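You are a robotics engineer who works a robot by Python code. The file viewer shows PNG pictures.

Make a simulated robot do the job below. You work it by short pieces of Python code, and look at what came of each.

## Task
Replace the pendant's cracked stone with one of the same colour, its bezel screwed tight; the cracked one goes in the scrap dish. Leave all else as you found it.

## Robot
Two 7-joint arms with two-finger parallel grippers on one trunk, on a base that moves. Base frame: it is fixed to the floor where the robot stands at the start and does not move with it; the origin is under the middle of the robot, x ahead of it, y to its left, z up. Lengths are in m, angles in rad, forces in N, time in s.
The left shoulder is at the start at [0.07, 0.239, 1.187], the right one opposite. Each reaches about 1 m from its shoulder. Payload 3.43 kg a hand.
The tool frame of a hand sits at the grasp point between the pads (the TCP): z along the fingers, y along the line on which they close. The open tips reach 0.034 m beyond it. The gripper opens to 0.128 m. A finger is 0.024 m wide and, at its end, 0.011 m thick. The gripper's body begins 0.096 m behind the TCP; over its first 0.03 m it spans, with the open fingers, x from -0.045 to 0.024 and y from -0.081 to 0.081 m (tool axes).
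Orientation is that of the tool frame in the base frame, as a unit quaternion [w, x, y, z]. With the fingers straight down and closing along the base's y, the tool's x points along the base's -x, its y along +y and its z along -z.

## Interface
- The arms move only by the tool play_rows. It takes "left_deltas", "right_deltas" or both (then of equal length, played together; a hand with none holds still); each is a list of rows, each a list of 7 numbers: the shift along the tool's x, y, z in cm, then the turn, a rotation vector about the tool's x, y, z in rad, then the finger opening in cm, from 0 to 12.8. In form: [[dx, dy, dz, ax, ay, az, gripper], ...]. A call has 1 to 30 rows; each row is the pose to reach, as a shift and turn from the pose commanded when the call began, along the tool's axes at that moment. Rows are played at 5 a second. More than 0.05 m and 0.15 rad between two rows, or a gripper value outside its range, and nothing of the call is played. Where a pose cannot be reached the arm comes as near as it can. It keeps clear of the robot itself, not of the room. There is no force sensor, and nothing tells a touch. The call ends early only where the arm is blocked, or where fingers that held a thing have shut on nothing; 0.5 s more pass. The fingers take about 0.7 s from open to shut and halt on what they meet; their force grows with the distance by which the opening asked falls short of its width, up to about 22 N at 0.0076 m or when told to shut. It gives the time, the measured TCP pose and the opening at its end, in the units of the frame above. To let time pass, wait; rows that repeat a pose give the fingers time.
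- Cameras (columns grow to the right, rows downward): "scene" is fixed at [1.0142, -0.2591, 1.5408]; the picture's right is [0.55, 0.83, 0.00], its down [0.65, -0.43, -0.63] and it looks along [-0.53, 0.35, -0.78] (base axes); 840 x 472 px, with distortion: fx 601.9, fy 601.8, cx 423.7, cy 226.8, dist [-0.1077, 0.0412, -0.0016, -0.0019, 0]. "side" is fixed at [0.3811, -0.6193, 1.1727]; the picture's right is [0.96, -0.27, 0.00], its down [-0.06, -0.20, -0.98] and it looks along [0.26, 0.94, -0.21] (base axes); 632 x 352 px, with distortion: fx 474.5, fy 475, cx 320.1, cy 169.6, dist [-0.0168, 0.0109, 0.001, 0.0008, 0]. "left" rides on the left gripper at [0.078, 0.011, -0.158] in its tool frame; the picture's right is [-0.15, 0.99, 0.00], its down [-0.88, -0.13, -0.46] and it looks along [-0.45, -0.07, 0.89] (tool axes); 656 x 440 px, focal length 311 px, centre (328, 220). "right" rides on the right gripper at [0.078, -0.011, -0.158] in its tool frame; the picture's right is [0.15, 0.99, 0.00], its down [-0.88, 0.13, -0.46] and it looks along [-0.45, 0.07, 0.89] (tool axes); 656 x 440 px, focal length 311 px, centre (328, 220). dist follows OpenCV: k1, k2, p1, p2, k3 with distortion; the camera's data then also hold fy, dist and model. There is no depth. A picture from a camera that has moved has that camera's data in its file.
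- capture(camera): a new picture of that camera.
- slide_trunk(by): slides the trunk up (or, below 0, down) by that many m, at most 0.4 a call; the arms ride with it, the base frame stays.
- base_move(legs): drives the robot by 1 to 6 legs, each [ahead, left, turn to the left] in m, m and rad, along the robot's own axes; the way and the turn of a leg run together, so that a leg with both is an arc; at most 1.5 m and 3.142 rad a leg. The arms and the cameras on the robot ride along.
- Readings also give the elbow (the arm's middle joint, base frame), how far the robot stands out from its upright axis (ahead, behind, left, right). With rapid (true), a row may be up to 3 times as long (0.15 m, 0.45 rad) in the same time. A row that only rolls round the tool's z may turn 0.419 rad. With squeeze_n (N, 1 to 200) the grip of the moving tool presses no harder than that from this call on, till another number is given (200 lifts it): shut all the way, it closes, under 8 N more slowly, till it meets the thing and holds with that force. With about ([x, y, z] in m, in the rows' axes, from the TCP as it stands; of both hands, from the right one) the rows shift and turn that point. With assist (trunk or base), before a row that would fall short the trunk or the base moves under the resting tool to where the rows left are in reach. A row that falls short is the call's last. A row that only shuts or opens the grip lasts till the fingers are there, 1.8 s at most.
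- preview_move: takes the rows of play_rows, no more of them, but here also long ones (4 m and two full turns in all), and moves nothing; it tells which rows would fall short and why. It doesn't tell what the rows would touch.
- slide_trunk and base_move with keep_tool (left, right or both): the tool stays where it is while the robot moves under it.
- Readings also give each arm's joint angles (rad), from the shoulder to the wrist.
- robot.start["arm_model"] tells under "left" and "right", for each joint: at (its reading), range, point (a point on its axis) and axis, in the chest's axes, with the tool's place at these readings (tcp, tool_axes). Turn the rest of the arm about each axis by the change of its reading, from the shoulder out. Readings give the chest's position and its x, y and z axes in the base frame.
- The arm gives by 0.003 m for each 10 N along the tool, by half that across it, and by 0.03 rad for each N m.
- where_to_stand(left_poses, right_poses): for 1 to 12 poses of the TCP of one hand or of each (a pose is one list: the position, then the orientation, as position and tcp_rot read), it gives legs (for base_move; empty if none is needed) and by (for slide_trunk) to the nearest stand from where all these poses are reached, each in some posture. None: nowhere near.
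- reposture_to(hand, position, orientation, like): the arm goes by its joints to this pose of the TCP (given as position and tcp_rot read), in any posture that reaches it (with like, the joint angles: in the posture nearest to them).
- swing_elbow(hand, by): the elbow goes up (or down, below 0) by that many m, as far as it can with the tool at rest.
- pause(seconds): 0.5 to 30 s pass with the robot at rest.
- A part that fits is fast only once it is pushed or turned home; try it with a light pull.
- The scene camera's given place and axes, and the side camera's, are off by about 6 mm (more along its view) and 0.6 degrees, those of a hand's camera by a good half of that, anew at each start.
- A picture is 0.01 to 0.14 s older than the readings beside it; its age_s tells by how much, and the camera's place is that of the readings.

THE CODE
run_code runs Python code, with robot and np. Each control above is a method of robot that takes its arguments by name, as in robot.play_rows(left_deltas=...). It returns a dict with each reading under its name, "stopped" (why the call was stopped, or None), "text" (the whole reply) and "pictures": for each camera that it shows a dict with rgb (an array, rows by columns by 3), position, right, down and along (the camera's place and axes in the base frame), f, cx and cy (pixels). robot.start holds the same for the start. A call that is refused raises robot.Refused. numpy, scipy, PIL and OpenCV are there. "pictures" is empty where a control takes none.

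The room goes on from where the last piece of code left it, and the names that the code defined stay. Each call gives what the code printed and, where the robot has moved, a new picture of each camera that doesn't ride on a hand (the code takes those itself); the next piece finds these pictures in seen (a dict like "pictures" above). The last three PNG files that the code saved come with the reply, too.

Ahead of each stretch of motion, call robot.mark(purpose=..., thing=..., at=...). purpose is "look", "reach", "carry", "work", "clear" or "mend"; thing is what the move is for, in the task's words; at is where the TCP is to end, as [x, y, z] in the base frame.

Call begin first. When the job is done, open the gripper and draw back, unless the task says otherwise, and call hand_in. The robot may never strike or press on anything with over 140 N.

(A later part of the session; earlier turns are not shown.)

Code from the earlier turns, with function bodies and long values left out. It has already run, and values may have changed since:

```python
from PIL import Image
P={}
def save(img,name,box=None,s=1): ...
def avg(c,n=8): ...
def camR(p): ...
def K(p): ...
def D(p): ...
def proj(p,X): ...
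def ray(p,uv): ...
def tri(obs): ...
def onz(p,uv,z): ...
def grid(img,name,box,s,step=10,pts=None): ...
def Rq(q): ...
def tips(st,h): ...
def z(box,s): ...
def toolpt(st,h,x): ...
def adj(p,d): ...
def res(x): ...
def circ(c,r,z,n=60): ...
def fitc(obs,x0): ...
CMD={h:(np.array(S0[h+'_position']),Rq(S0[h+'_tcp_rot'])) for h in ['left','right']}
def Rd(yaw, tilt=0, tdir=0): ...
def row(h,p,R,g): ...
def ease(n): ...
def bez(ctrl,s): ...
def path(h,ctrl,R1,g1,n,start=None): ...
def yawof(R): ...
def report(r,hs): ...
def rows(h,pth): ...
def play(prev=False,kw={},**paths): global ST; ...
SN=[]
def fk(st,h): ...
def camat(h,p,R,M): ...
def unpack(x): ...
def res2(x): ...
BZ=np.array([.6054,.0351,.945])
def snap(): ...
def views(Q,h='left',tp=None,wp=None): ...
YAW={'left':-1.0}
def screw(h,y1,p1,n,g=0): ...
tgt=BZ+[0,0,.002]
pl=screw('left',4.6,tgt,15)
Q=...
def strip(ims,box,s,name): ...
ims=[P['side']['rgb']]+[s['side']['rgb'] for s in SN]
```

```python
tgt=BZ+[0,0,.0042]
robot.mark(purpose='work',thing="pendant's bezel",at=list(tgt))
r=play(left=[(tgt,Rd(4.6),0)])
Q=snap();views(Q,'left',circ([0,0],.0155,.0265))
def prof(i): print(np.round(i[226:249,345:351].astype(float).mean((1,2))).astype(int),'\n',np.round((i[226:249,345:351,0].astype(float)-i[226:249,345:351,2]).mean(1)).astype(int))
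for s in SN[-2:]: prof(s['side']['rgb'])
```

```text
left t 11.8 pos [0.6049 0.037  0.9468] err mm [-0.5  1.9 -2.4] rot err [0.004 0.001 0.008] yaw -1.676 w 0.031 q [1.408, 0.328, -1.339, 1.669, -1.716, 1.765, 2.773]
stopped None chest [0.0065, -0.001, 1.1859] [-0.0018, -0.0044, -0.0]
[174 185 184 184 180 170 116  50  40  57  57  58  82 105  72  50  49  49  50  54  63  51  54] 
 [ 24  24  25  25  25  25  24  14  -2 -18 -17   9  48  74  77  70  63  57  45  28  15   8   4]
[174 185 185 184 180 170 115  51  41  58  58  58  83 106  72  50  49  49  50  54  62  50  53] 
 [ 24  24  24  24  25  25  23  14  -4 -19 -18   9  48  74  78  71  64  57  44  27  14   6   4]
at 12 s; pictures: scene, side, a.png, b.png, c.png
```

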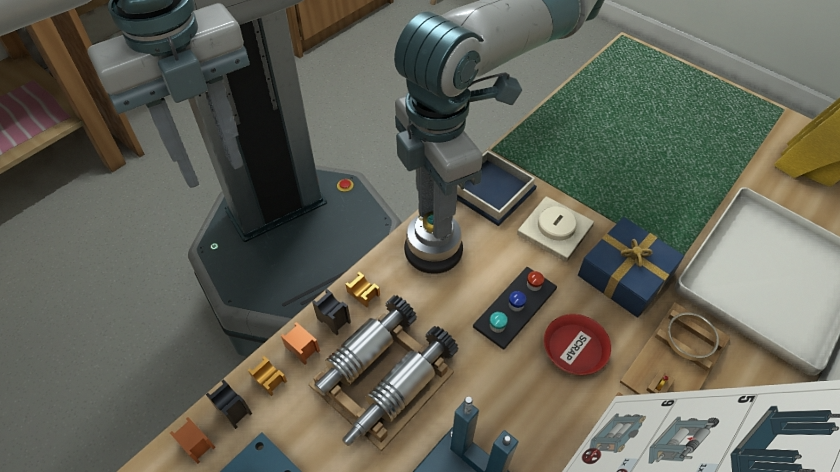

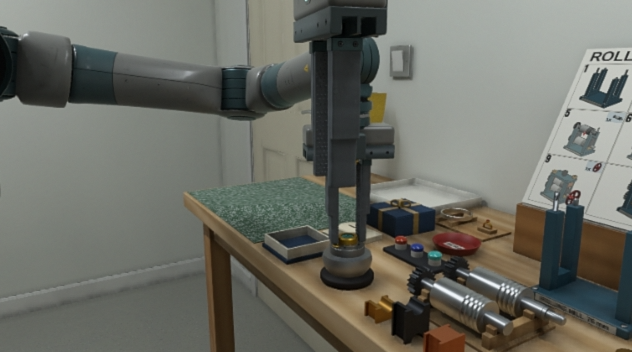

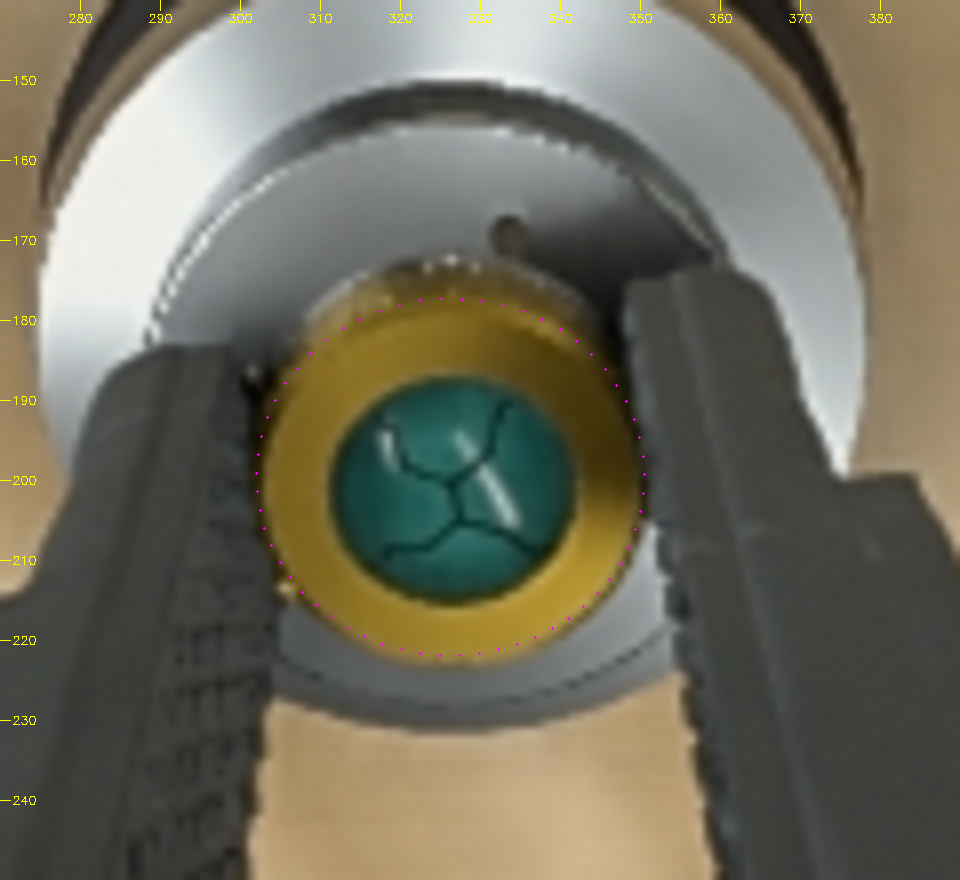

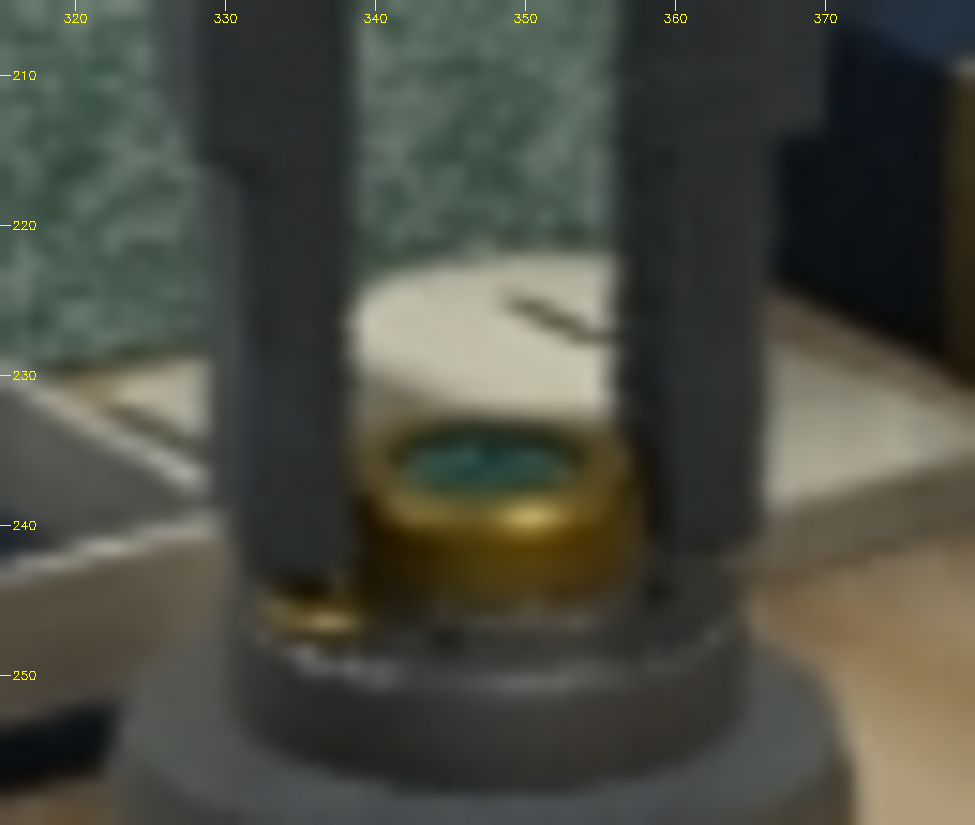

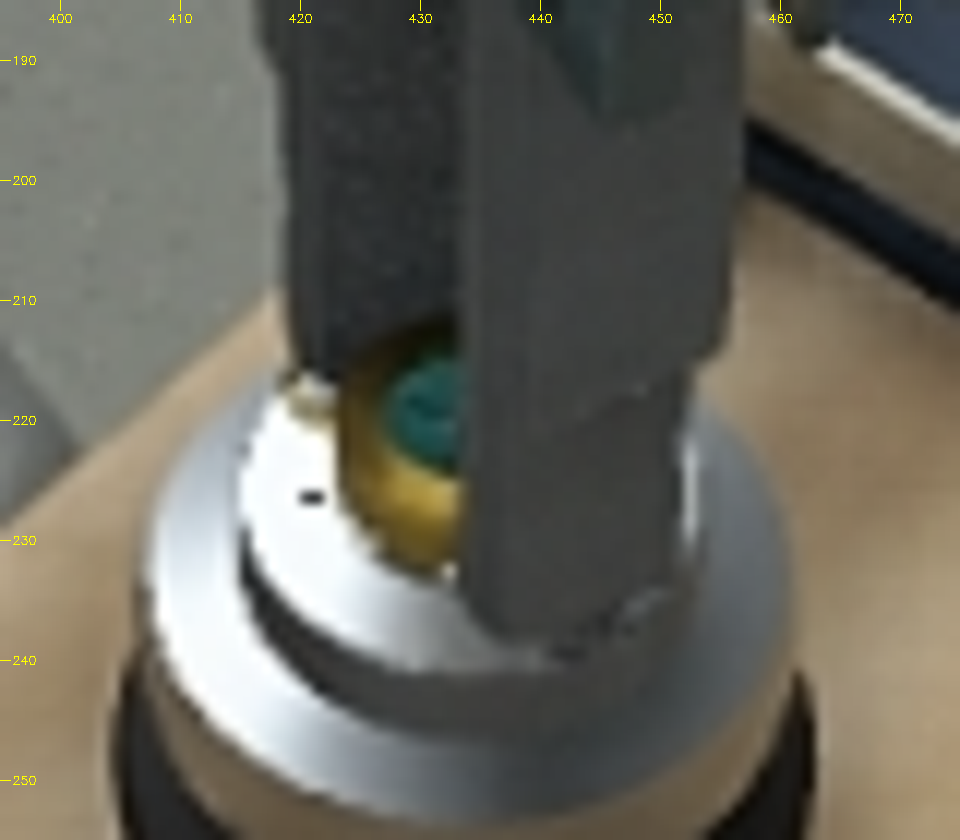

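```python
tgt=BZ+[0,0,.001]
robot.mark(purpose='work',thing="pendant's bezel",at=list(tgt))
pl=[(tgt,Rd(4.6),4.4),(tgt,Rd(4.6),4.4)]+[(tgt,Rd(4.6-5.6*s),4.4) for s in ease(19)]
r=play(left=pl);YAW['left']=-1.0
Q=snap();views(Q,'left',np.vstack([circ([0,0],.0155,.0265),circ([0,0],.0098,.0265)]))
prof(SN[-1]['side']['rgb'])
```

```text
left t 16.4 pos [0.6037 0.0343 0.9478] err mm [-1.7 -0.8  1.8] rot err [ 0.004  0.003 -0.002] yaw -1.002 w 0.0438 q [1.517, 0.342, -1.494, 1.663, -1.62, 1.635, -2.824]
stopped None chest [0.0047, -0.0006, 1.1866] [-0.0018, -0.0044, -0.0]
[164 168 168 168 166 157 105  48  52  77  82  75  77  93  62  41  40  41  42  48  53  45  47] 
 [ 19  20  20  20  20  20  18   6 -17 -40 -42 -15  28  60  66  60  54  48  39  25  14   9   6]
at 16 s; pictures: scene, side, a.png, b.png, c.png
```

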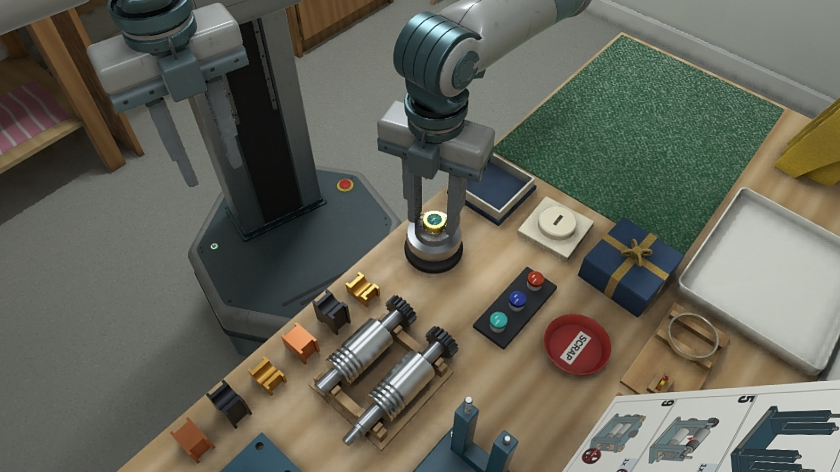

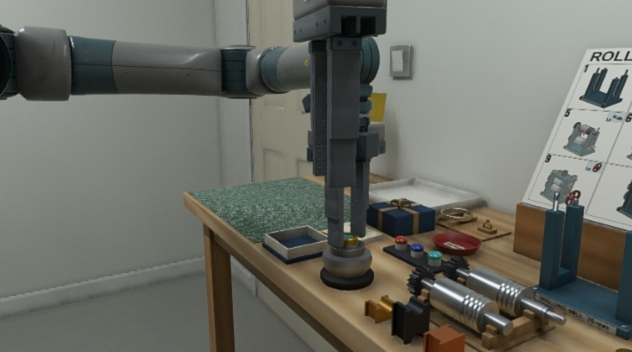

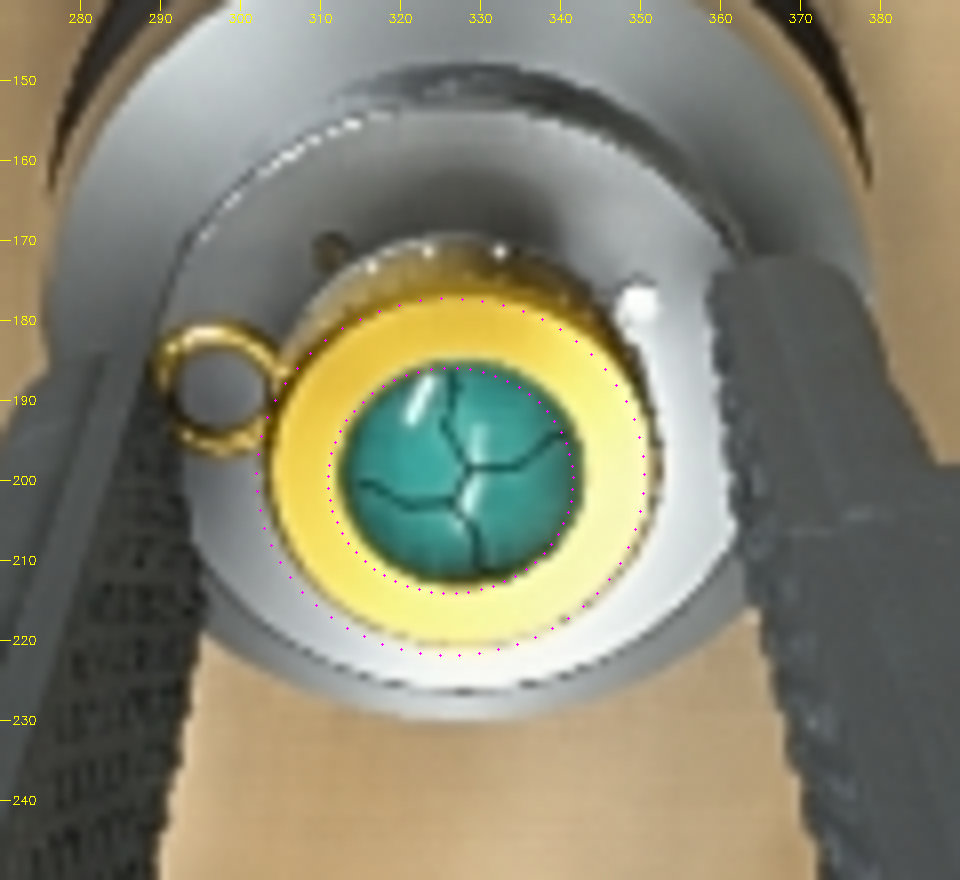

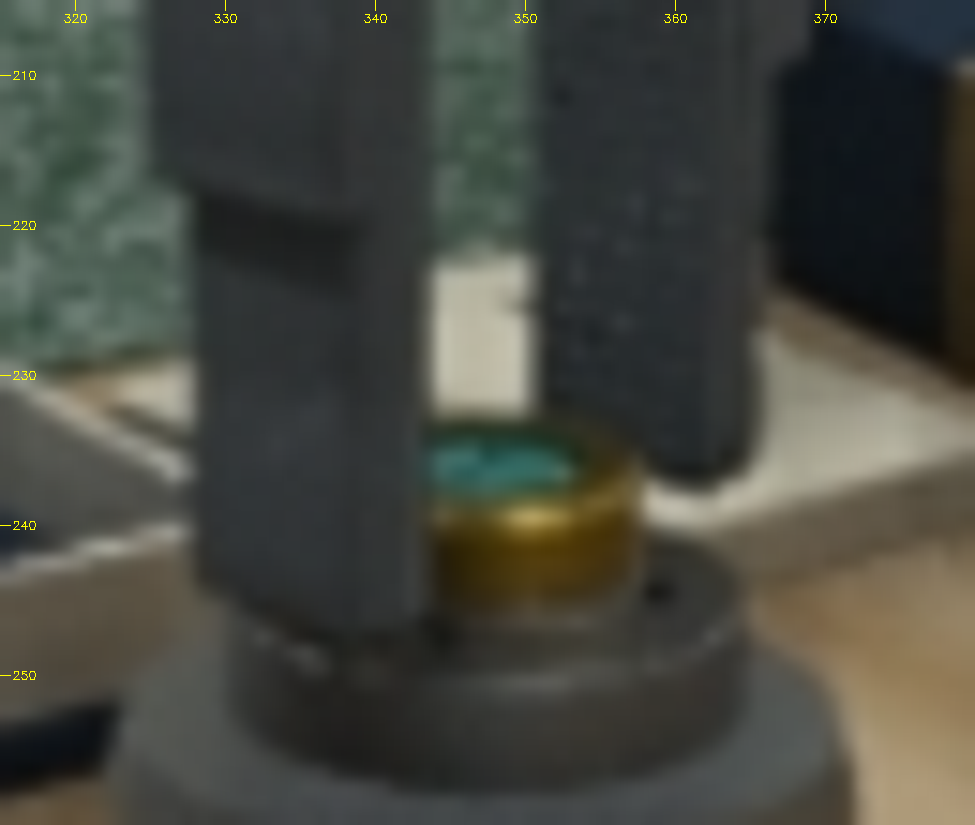

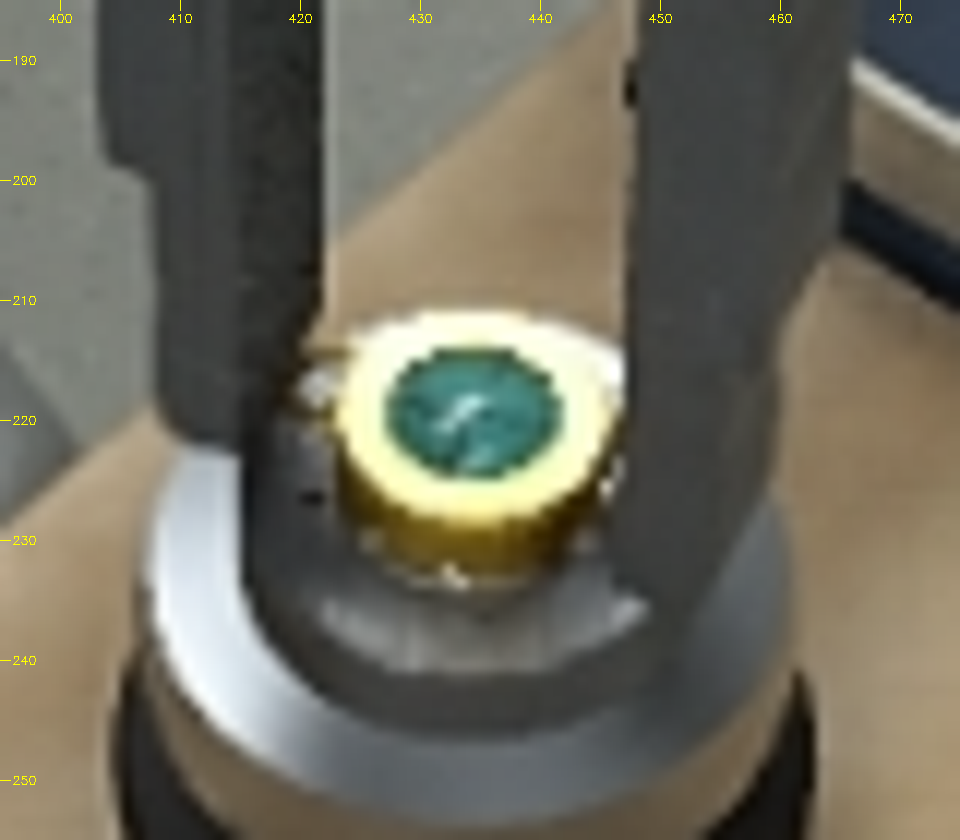

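```python
t0=BZ+[0,0,.001];tgt=BZ+[0,0,.004]
robot.mark(purpose='work',thing="pendant's bezel",at=list(tgt))
pl=[(t0,Rd(-1.0),0)]+screw('left',2.2,tgt,12)
r=play(left=pl);YAW['left']=2.2
Q=snap();views(Q,'left',np.vstack([circ([0,0],.0155,.0265),circ([0,0],.0098,.0265)]))
prof(SN[-1]['side']['rgb'])
```

```text
left t 19.7 pos [0.6037 0.0353 0.9484] err mm [-1.7  0.2 -0.6] rot err [ 0.004 -0.    -0.003] yaw 2.197 w 0.0306 q [1.475, 0.337, -1.431, 1.667, -1.658, 1.689, 0.375]
stopped None chest [0.0059, -0.0004, 1.1854] [-0.0018, -0.0044, -0.0]
[46 45 46 44 45 44 43 43 48 56 62 57 66 90 64 48 49 48 43 41 48 42 43] 
 [ -4  -5  -6  -5  -4   0   4   1  -9 -19 -18   0  27  45  46  40  35  32  27  19  13   8   5]
at 20 s; pictures: scene, side, a.png, b.png, c.png
```

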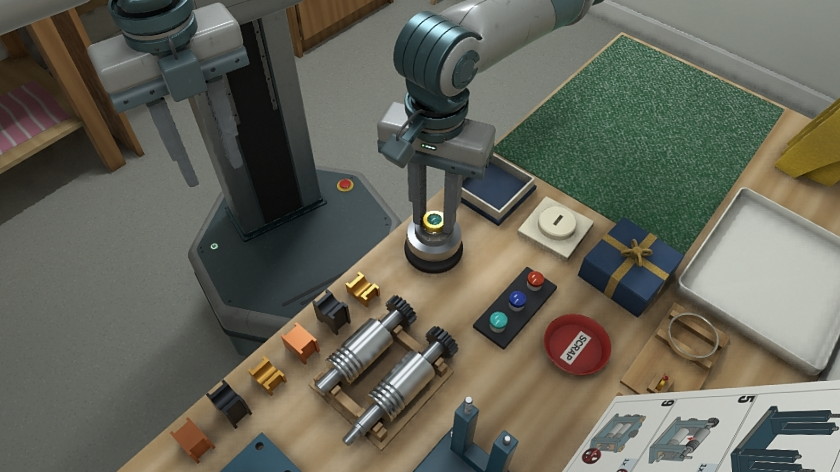

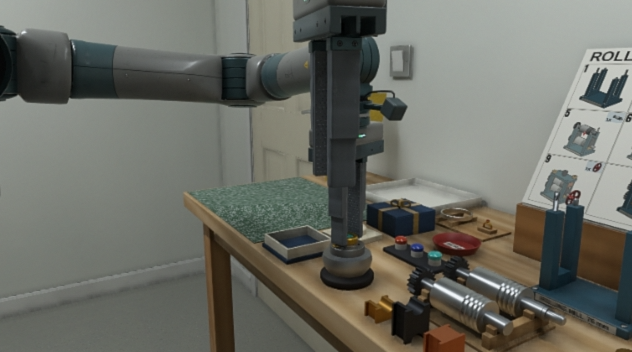

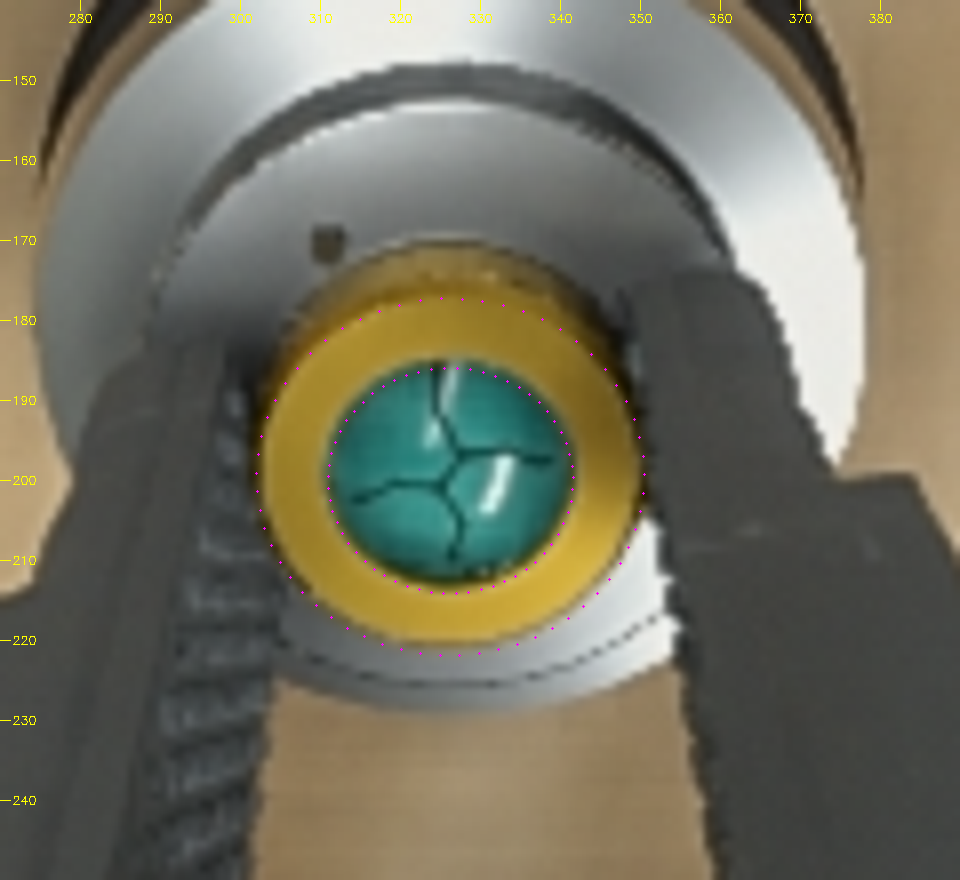

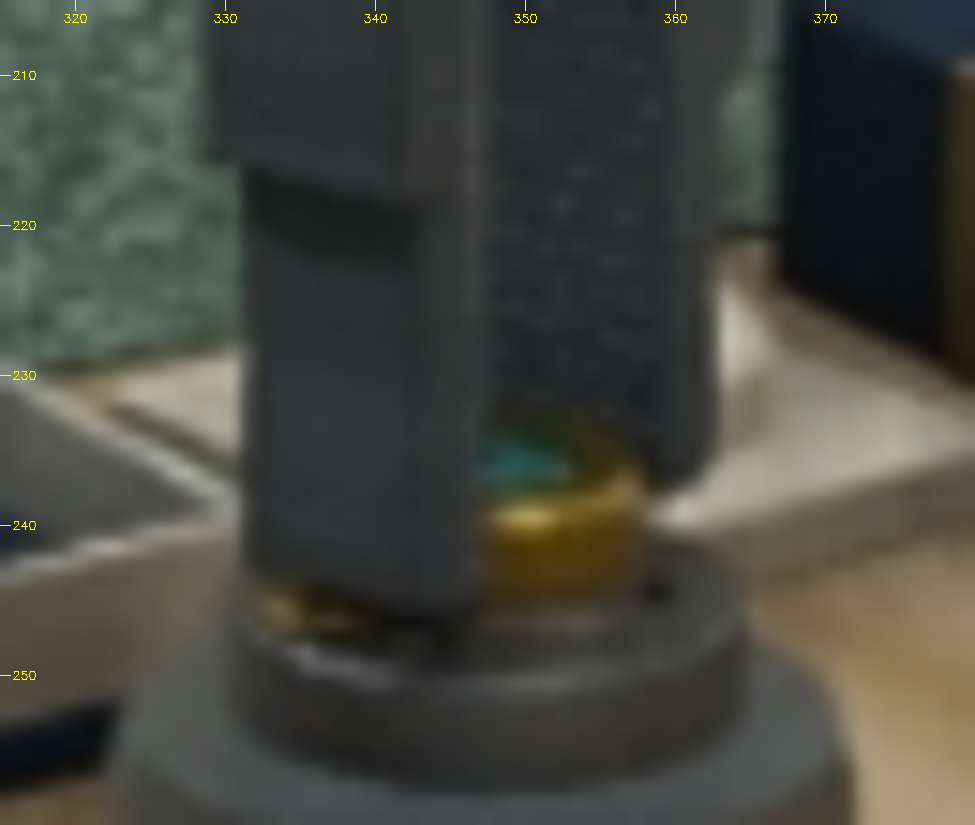

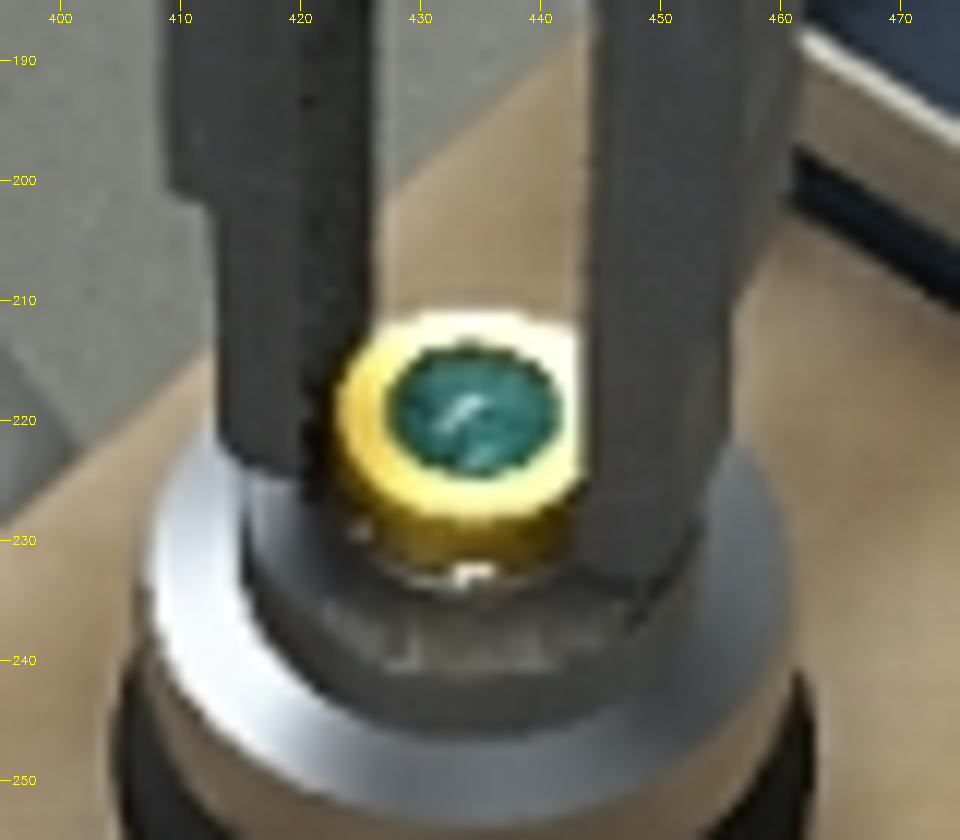

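```python
tgt=BZ+[0,0,.0045]
robot.mark(purpose='work',thing="pendant's bezel",at=list(tgt))
r=play(left=screw('left',4.6,tgt,9));YAW['left']=4.6
BC=np.vstack([circ([0,0],.0155,.0265),circ([0,0],.0098,.0265)])
Q=snap();views(Q,'left',BC)
prof(SN[-1]['side']['rgb'])
```

```text
left t 21.9 pos [0.6039 0.0349 0.9487] err mm [-1.5 -0.2 -0.8] rot err [0.    0.    0.004] yaw -1.680 w 0.0306 q [1.414, 0.33, -1.34, 1.669, -1.709, 1.759, 2.768]
stopped None chest [0.0064, -0.0009, 1.1853] [-0.0018, -0.0044, -0.0]
[175 184 186 185 180 168  92  37  40  55  52  59  83  99  64  49  51  50  43  47  60  50  53] 
 [ 23  24  24  25  25  25  23  13  -3 -15  -8  22  58  78  78  71  65  57  42  26  14   8   4]
at 22 s; pictures: scene, side, a.png, b.png, c.png
```

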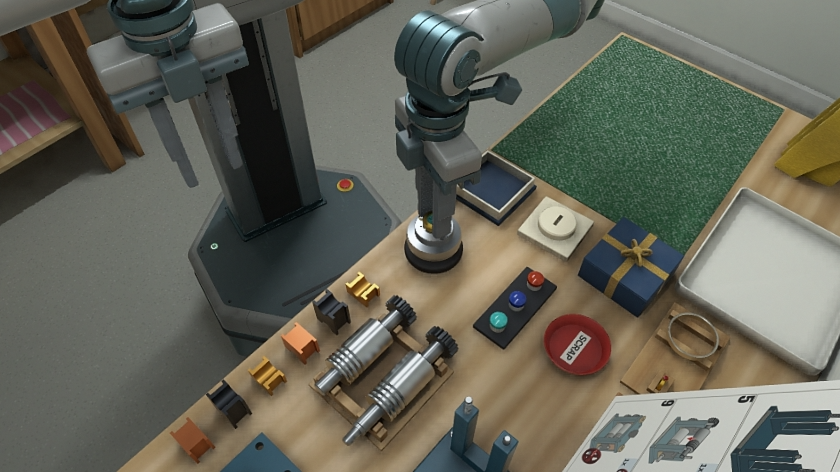

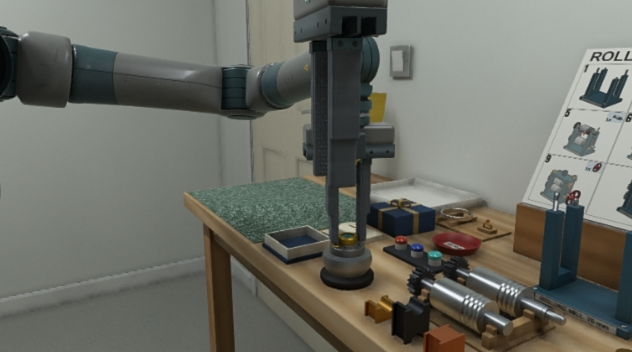

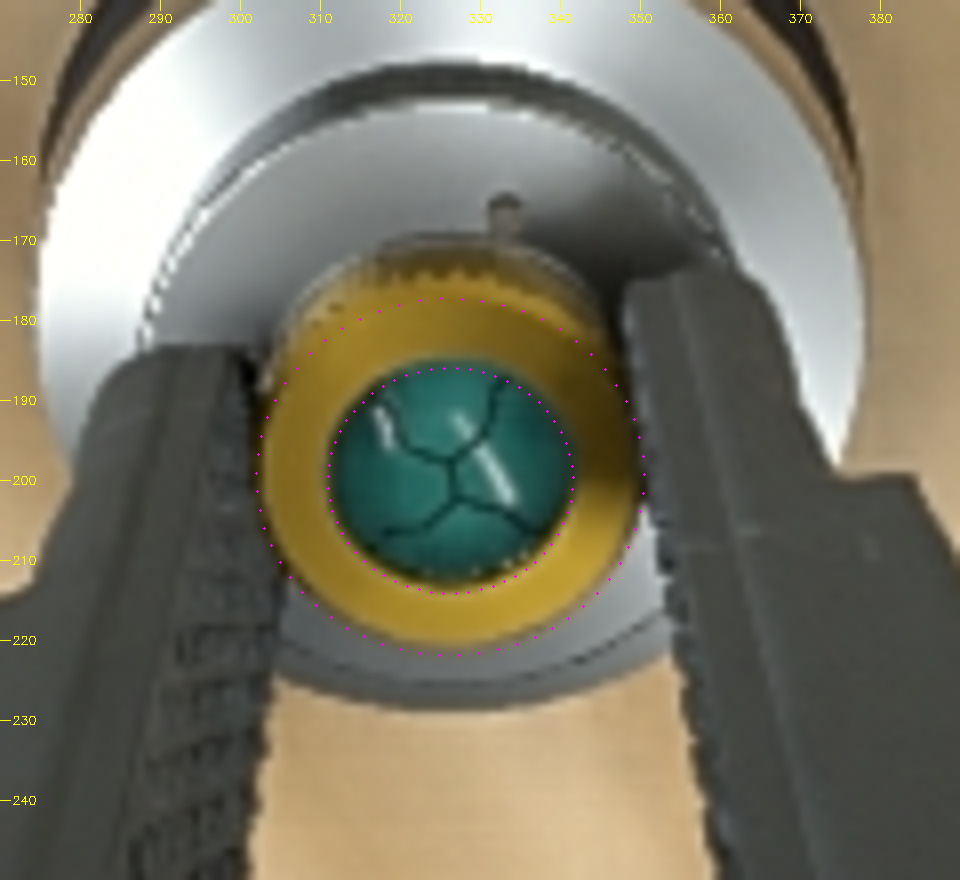

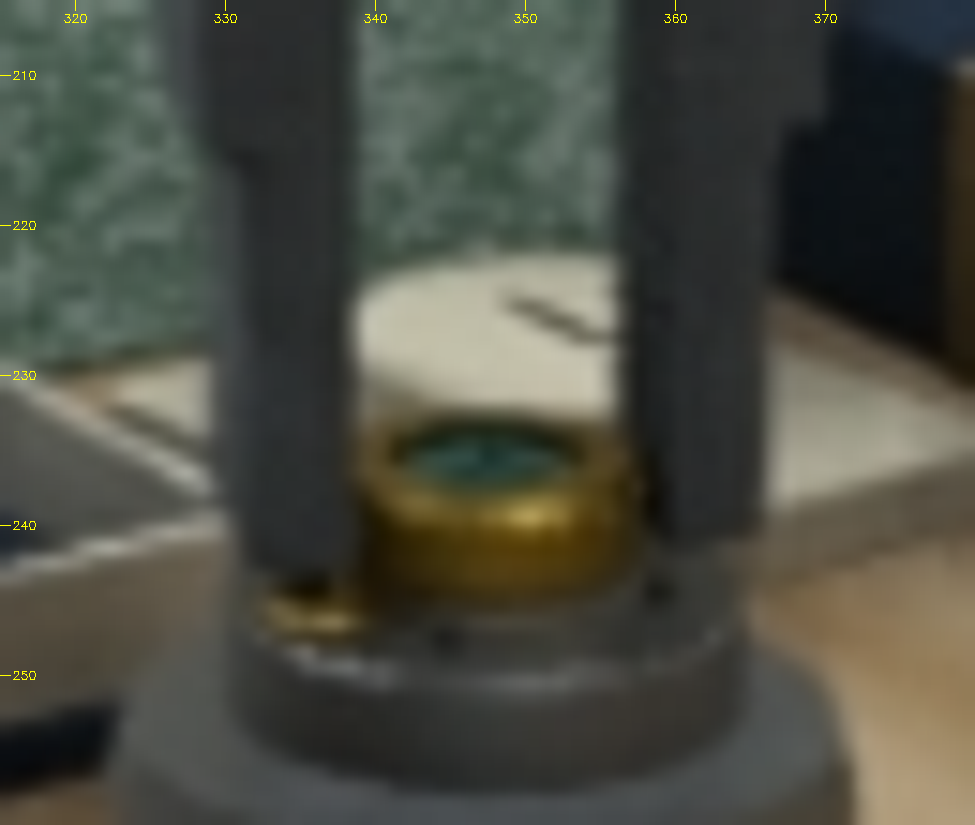

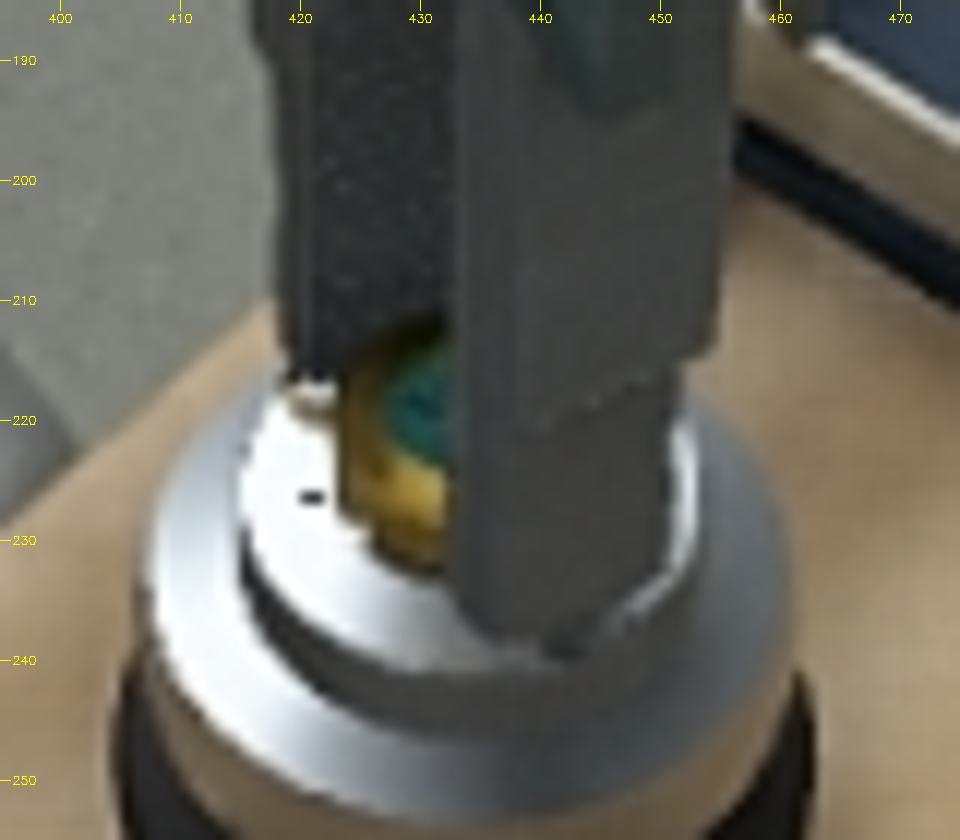

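```python
t0=BZ+[0.0003,0.0003,.0008]
robot.mark(purpose='work',thing="pendant's bezel",at=list(t0))
pl=[(t0,Rd(4.6),4.4),(t0,Rd(4.6),4.4)]+[(t0,Rd(4.6-5.6*s),4.4) for s in ease(19)]+[(t0,Rd(-1.0),0)]
r=play(left=pl);YAW['left']=-1.0
Q=snap();prof(SN[-1]['side']['rgb'])
tgt=BZ+[0.0003,0.0003,.004]
robot.mark(purpose='work',thing="pendant's bezel",at=list(tgt))
r=play(left=screw('left',4.6-np.pi,tgt,9));YAW['left']=4.6-np.pi
Q=snap();views(Q,'left',BC)
prof(SN[-1]['side']['rgb'])
```

```text
left t 27.3 pos [0.6057 0.0349 0.9481] err mm [ 0.  -0.5  2.3] rot err [ 0.     0.    -0.001] yaw -1.001 w 0.0311 q [1.517, 0.344, -1.494, 1.663, -1.62, 1.632, -2.827]
stopped None chest [0.0056, -0.0009, 1.1854] [-0.0018, -0.0044, -0.0]
[81 78 77 77 82 88 56 41 46 54 57 51 68 92 63 48 50 49 44 43 50 41 42] 
 [  4   4   4   4   5   6   7   2  -9 -18 -15   4  32  48  48  43  39  34  26  17  10   7   4]
left t 29.6 pos [0.6055 0.0358 0.9476] err mm [-0.2  0.4 -1.4] rot err [ 0.004  0.001 -0.001] yaw 1.458 w 0.0311 q [1.489, 0.339, -1.454, 1.665, -1.644, 1.67, -0.367]
stopped None chest [0.0062, -0.0003, 1.1859] [-0.0018, -0.0044, -0.0]
[171 181 182 181 180 169  79  28  41  58  55  65  88  94  62  52  54  53  45  48  63  51  52] 
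 [ 23  24  25  25  24  24  20  10  -6 -15  -2  30  63  78  77  71  66  57  41  24  12   7   3]
at 30 s; pictures: scene, side, a.png, b.png, c.png
```

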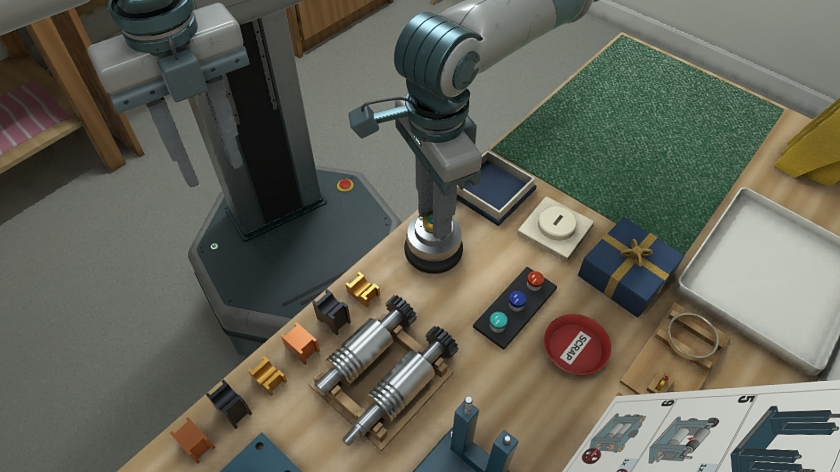

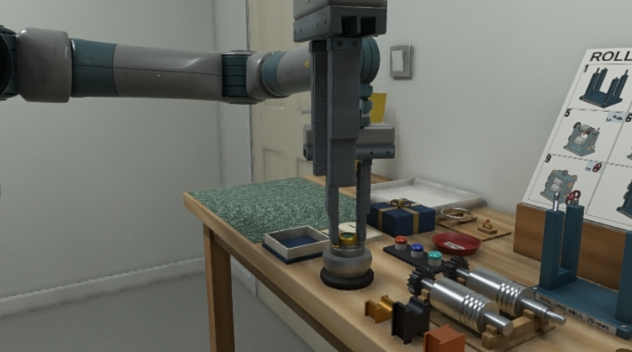

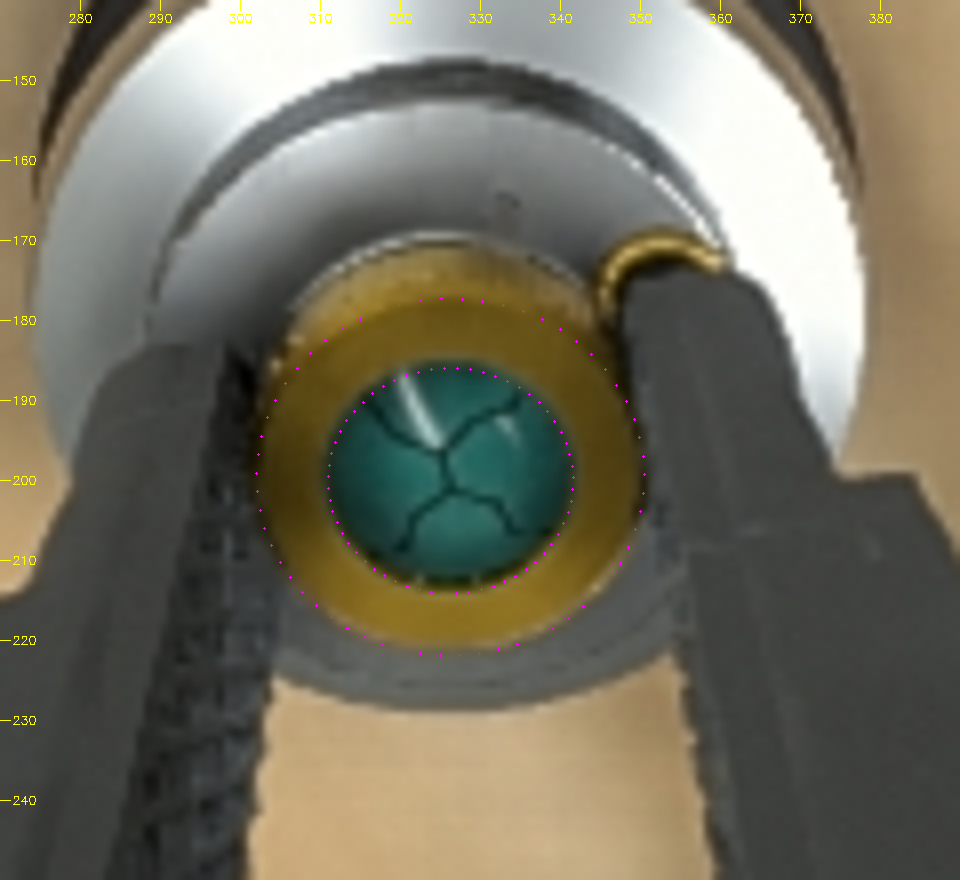

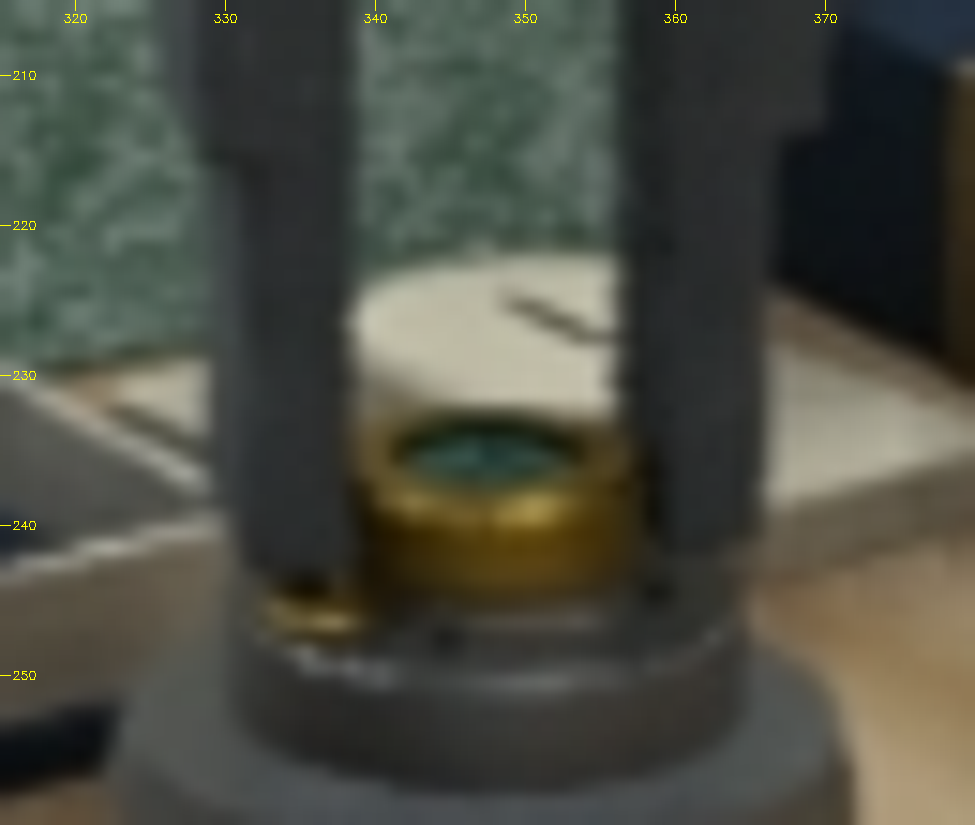

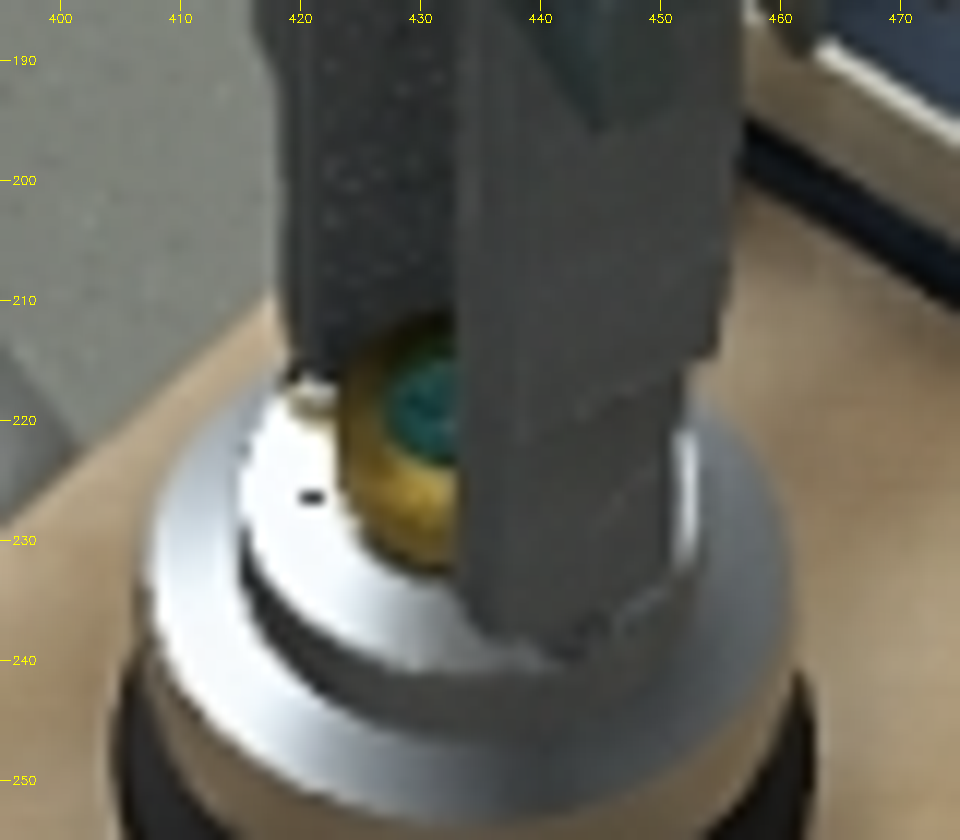

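```python
tgt=BZ+[0.0003,0.0003,.0045]
robot.mark(purpose='work',thing="pendant's bezel",at=list(tgt))
r=play(left=screw('left',4.6,tgt,11));YAW['left']=4.6
Q=snap();views(Q,'left',BC)
prof(SN[-1]['side']['rgb'])
```

```text
left t 32.2 pos [0.6049 0.0339 0.948 ] err mm [-0.8 -1.5 -1.5] rot err [ 0.004 -0.002  0.002] yaw -1.681 w 0.0311 q [1.431, 0.33, -1.368, 1.67, -1.696, 1.74, 2.777]
stopped None chest [0.0062, -0.0002, 1.1854] [-0.0018, -0.0044, -0.0]
[174 183 184 184 180 159  71  22  40  57  55  72  96  79  52  48  50  51  41  46  62  50  52] 
 [ 24  24  24  24  24  23  18   8  -6 -12   6  42  70  77  72  66  61  52  35  19  10   6   3]
at 32 s; pictures: scene, side, a.png, b.png, c.png
```

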